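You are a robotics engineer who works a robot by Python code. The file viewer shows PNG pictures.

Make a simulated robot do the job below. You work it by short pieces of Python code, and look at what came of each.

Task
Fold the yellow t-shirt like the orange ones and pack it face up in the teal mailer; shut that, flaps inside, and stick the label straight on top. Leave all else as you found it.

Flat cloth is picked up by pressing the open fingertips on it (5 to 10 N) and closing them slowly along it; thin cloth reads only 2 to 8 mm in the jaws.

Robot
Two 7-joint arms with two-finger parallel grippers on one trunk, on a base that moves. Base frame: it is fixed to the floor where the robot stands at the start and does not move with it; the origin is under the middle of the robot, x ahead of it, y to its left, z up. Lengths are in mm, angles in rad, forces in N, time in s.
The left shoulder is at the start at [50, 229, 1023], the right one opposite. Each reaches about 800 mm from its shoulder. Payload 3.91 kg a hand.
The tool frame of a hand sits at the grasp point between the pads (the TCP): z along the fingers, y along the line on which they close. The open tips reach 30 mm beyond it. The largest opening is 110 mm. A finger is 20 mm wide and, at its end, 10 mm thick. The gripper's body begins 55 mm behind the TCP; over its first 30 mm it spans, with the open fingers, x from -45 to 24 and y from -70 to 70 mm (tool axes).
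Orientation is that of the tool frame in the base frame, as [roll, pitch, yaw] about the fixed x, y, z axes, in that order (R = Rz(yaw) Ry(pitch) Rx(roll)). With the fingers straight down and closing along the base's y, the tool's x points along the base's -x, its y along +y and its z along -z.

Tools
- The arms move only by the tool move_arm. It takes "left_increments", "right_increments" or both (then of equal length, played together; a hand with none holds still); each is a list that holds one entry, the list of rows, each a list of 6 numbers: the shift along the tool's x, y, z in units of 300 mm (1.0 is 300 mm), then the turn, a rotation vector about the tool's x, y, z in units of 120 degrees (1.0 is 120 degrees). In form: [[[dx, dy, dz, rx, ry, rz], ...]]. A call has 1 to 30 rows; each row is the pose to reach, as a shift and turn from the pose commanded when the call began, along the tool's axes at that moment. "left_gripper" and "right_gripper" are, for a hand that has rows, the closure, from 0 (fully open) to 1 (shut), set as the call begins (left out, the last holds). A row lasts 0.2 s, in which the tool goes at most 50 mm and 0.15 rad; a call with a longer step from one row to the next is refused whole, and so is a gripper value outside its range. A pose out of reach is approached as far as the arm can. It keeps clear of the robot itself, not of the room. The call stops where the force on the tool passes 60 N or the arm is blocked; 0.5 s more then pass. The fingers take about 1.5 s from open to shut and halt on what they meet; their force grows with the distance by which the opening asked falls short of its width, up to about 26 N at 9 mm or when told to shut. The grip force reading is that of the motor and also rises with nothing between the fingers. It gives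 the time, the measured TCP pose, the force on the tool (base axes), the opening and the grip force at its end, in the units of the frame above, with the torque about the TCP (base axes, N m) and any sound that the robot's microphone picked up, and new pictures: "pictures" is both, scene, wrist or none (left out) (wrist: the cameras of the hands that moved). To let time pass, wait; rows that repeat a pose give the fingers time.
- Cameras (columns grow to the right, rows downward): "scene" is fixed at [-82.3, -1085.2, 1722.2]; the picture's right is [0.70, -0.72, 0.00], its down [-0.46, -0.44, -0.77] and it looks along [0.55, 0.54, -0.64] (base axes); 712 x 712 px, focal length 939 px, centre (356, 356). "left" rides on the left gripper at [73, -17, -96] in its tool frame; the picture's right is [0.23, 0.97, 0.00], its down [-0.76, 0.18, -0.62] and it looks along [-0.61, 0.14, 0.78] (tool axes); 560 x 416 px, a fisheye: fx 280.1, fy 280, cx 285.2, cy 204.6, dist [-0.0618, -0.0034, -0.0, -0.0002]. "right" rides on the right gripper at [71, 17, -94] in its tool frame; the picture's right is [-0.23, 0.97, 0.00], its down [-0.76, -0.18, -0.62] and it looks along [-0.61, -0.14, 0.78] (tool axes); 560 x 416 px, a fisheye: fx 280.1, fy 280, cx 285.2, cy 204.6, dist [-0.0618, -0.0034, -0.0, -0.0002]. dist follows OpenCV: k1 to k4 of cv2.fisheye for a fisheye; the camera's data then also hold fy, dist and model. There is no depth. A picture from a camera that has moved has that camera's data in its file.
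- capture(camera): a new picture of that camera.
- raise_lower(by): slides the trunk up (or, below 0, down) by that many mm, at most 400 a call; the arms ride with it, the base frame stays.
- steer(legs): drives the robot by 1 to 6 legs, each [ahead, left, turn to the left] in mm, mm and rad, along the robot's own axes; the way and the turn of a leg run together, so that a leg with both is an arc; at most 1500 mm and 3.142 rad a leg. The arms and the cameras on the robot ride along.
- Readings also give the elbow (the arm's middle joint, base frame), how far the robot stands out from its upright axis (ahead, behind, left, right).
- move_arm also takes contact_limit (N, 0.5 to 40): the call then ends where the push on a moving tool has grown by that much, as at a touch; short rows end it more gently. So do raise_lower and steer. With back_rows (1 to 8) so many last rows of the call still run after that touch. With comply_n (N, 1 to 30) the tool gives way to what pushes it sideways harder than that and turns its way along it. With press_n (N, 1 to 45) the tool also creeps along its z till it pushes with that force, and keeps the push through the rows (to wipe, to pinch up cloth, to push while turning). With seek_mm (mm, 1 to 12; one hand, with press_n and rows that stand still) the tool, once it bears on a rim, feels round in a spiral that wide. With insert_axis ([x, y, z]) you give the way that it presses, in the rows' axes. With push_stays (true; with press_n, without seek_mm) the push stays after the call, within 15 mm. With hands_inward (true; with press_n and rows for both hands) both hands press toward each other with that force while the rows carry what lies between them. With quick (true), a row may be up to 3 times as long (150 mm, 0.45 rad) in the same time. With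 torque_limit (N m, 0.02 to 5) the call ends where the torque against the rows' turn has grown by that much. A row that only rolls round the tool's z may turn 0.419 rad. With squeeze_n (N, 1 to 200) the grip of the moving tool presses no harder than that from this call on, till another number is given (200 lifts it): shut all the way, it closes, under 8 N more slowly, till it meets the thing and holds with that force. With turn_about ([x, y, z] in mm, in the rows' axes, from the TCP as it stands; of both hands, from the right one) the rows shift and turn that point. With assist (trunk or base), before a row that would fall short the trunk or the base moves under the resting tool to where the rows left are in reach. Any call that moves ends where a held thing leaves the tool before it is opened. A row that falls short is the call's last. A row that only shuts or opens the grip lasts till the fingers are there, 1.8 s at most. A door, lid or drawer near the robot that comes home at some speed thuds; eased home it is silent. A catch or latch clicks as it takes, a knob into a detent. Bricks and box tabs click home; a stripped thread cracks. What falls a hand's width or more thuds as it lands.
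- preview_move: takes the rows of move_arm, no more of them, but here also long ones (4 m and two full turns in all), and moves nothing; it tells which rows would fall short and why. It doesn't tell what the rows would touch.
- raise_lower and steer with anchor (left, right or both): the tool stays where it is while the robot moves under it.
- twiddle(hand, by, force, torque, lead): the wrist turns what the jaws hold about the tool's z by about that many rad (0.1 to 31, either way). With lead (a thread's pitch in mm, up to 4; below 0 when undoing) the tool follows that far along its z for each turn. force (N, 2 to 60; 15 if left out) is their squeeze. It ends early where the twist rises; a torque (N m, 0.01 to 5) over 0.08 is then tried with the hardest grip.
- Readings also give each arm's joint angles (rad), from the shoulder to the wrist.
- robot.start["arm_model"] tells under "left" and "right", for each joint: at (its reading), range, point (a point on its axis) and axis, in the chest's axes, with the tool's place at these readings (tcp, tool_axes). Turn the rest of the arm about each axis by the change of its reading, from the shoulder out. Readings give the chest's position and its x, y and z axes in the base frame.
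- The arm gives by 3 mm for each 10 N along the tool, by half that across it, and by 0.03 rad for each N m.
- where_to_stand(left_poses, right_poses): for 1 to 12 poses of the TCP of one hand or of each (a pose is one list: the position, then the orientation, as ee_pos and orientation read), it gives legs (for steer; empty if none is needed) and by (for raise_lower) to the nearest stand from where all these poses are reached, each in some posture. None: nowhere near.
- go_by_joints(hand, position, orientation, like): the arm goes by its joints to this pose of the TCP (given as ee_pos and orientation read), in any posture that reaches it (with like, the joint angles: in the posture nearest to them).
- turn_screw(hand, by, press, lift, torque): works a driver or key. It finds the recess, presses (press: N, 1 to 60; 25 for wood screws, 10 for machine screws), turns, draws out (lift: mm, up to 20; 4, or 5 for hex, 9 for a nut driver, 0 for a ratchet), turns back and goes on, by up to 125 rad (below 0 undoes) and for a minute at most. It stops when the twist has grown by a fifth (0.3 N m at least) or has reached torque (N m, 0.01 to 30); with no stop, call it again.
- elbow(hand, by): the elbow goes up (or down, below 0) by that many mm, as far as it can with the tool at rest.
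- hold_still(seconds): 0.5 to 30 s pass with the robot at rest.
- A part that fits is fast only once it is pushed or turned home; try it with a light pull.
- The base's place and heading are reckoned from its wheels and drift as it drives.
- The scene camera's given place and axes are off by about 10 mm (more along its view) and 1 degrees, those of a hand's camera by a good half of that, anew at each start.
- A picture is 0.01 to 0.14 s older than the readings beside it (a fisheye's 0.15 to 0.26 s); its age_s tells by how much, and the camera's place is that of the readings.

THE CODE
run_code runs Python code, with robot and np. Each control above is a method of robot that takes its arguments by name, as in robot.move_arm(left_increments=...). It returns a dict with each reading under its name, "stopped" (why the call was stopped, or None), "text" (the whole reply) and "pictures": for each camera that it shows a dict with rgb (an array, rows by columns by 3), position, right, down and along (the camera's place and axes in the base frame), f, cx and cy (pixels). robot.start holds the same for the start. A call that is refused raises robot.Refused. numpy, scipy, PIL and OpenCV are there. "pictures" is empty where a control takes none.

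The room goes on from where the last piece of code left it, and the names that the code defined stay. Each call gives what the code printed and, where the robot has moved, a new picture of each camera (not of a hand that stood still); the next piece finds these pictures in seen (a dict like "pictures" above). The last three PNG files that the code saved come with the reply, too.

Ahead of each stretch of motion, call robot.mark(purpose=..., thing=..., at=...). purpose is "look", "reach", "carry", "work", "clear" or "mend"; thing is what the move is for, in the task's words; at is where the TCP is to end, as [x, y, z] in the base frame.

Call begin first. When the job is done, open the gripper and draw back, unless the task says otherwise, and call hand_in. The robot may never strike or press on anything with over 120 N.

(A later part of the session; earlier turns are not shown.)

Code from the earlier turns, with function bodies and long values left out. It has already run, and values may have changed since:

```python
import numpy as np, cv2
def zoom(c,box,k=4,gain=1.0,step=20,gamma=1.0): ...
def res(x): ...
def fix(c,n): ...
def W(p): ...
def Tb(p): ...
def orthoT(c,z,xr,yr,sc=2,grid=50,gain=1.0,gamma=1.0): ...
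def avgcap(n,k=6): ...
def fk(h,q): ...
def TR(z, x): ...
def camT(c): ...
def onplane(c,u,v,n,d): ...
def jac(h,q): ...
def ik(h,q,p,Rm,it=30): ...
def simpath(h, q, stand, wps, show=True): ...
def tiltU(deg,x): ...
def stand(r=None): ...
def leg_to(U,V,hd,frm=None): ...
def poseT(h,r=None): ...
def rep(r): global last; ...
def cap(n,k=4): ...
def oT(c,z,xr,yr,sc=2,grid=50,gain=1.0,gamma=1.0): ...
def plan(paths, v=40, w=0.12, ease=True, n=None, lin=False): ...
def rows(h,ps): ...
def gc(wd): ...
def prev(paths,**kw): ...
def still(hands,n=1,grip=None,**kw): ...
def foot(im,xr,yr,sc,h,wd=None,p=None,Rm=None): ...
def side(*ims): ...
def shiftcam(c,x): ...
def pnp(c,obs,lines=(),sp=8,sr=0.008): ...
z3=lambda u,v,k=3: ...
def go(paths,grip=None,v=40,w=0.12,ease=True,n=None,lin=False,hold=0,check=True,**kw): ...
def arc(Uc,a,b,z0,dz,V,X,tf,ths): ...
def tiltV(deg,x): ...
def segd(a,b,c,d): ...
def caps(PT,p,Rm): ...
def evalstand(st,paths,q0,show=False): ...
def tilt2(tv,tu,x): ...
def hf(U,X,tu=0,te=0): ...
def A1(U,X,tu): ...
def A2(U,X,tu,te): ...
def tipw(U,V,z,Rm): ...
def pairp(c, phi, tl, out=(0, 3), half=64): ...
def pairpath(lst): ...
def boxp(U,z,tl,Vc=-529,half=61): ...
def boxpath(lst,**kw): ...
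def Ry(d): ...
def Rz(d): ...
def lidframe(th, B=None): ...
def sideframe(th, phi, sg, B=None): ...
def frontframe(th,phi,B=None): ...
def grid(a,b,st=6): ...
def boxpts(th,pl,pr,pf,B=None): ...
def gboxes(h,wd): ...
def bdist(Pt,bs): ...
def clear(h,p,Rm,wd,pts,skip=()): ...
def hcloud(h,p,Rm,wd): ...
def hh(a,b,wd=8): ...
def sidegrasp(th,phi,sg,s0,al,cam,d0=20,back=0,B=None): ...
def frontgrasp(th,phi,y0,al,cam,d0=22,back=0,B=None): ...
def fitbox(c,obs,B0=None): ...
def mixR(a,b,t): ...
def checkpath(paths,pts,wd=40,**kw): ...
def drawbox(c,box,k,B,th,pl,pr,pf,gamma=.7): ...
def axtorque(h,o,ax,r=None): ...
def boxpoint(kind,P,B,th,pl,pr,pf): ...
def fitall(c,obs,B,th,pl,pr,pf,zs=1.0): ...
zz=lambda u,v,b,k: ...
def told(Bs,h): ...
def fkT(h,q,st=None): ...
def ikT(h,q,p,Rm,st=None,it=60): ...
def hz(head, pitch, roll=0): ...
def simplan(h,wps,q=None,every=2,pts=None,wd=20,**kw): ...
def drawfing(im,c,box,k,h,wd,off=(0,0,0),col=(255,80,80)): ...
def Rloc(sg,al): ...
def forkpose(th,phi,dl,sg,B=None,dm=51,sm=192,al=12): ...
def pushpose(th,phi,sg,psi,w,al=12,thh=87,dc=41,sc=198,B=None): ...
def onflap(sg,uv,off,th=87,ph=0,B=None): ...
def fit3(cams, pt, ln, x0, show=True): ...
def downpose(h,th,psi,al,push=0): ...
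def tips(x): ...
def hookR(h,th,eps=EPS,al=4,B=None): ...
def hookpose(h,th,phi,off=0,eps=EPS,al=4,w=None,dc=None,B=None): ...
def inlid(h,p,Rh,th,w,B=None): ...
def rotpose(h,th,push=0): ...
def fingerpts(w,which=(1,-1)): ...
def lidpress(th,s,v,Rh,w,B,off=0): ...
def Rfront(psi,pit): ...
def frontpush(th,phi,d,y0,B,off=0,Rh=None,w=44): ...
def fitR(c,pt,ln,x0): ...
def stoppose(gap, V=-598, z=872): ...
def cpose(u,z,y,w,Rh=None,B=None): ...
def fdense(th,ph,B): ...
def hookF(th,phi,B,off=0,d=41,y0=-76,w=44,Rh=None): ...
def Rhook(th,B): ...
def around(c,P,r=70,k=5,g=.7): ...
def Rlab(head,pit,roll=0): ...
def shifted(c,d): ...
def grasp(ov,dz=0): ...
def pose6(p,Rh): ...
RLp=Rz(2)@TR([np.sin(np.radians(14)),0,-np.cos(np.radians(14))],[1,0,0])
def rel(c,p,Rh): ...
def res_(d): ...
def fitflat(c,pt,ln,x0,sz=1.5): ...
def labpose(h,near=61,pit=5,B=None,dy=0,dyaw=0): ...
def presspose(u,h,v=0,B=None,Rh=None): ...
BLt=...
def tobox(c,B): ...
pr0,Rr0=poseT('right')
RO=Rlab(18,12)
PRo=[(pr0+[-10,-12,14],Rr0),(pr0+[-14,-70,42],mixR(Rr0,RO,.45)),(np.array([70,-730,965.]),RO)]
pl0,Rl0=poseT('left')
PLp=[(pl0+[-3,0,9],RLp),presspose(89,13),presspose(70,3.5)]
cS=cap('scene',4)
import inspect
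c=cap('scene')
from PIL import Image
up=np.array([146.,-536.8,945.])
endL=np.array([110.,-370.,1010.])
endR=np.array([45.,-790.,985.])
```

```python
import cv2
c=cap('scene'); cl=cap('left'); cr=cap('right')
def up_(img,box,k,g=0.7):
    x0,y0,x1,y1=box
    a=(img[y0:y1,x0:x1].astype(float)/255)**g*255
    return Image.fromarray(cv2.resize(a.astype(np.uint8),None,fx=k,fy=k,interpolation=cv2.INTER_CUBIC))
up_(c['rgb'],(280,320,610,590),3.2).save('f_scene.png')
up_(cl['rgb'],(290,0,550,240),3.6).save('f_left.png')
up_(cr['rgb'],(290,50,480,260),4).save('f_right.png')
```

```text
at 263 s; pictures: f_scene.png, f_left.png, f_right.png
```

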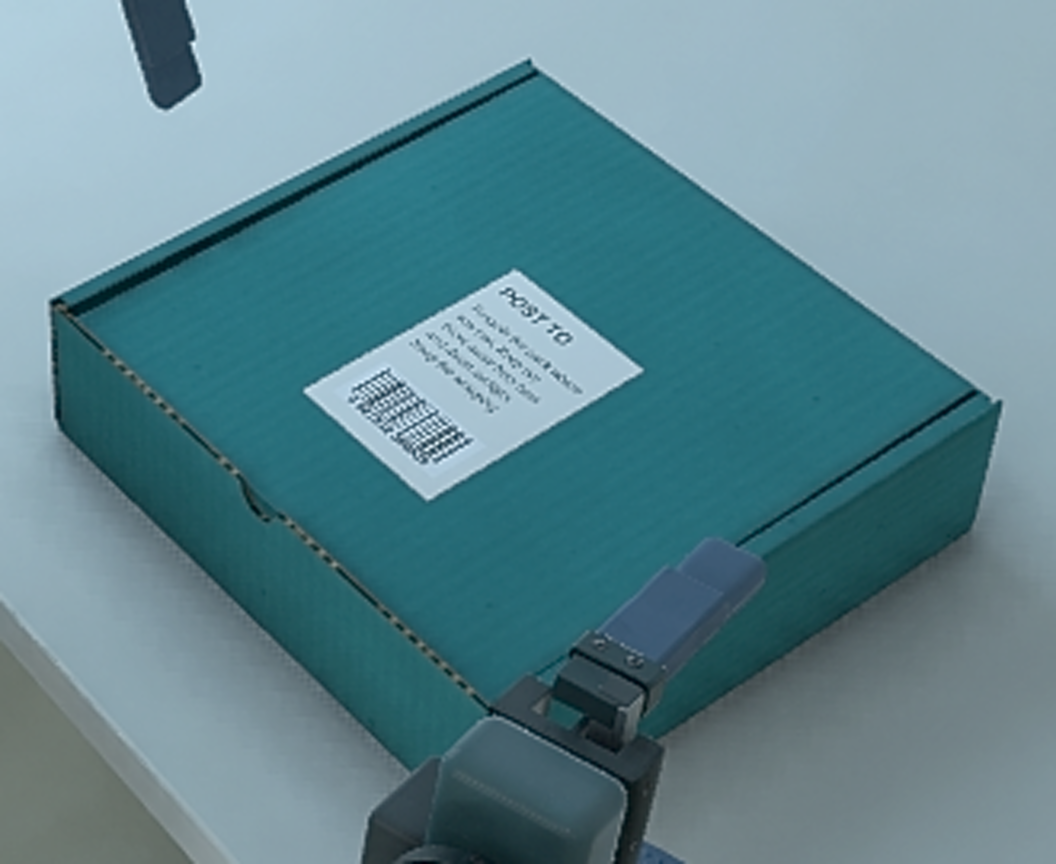

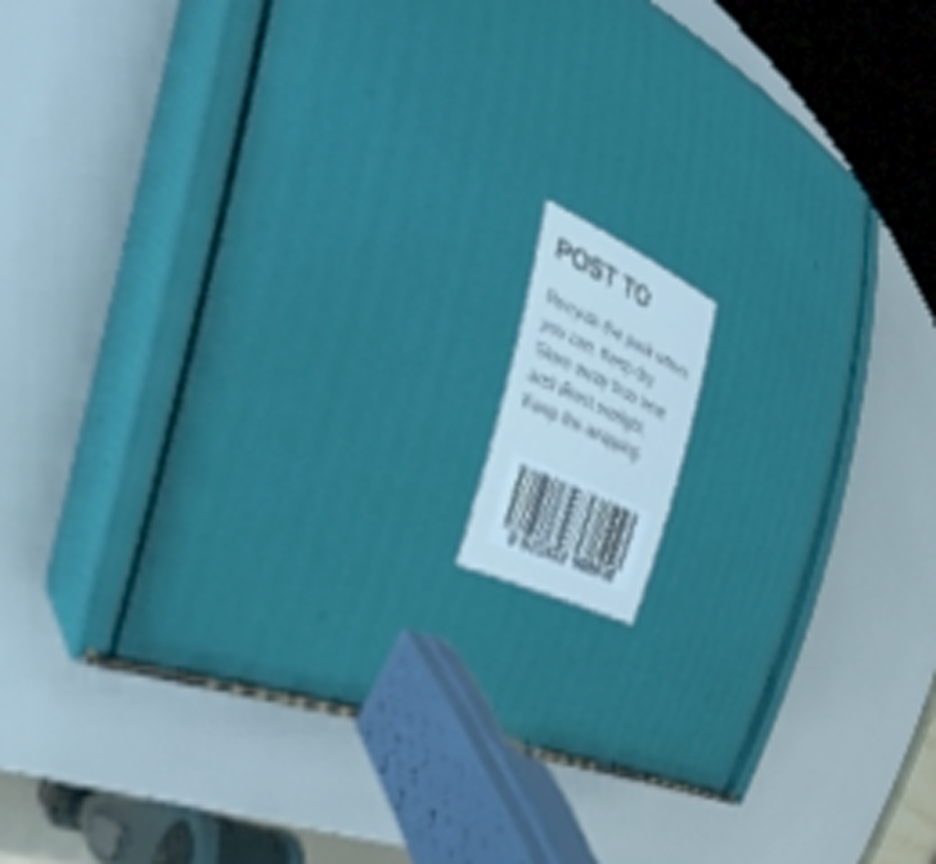

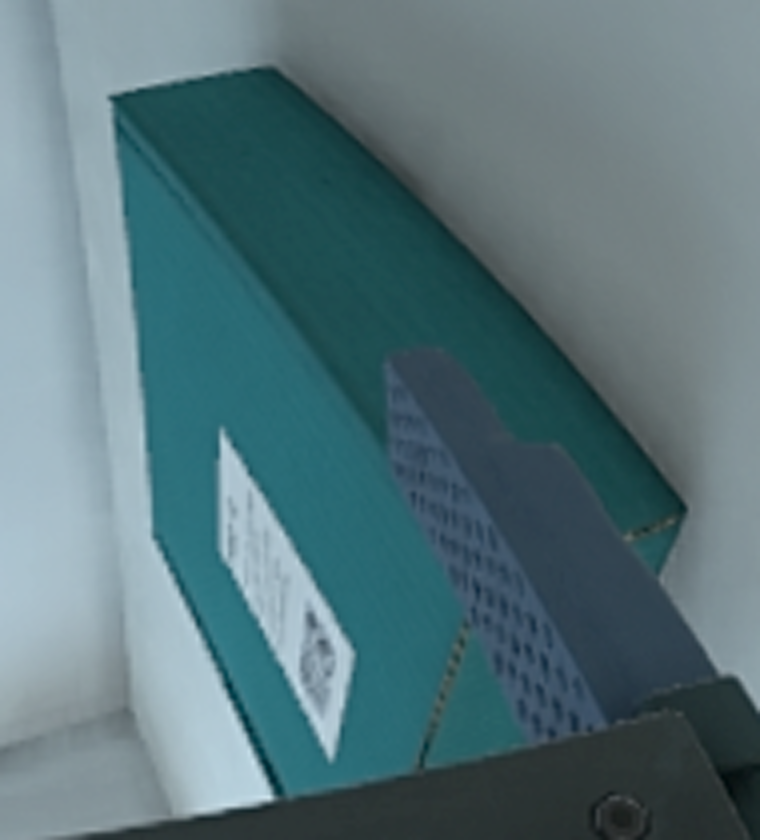

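Request:
hand_in()

```text
Handed in.
```

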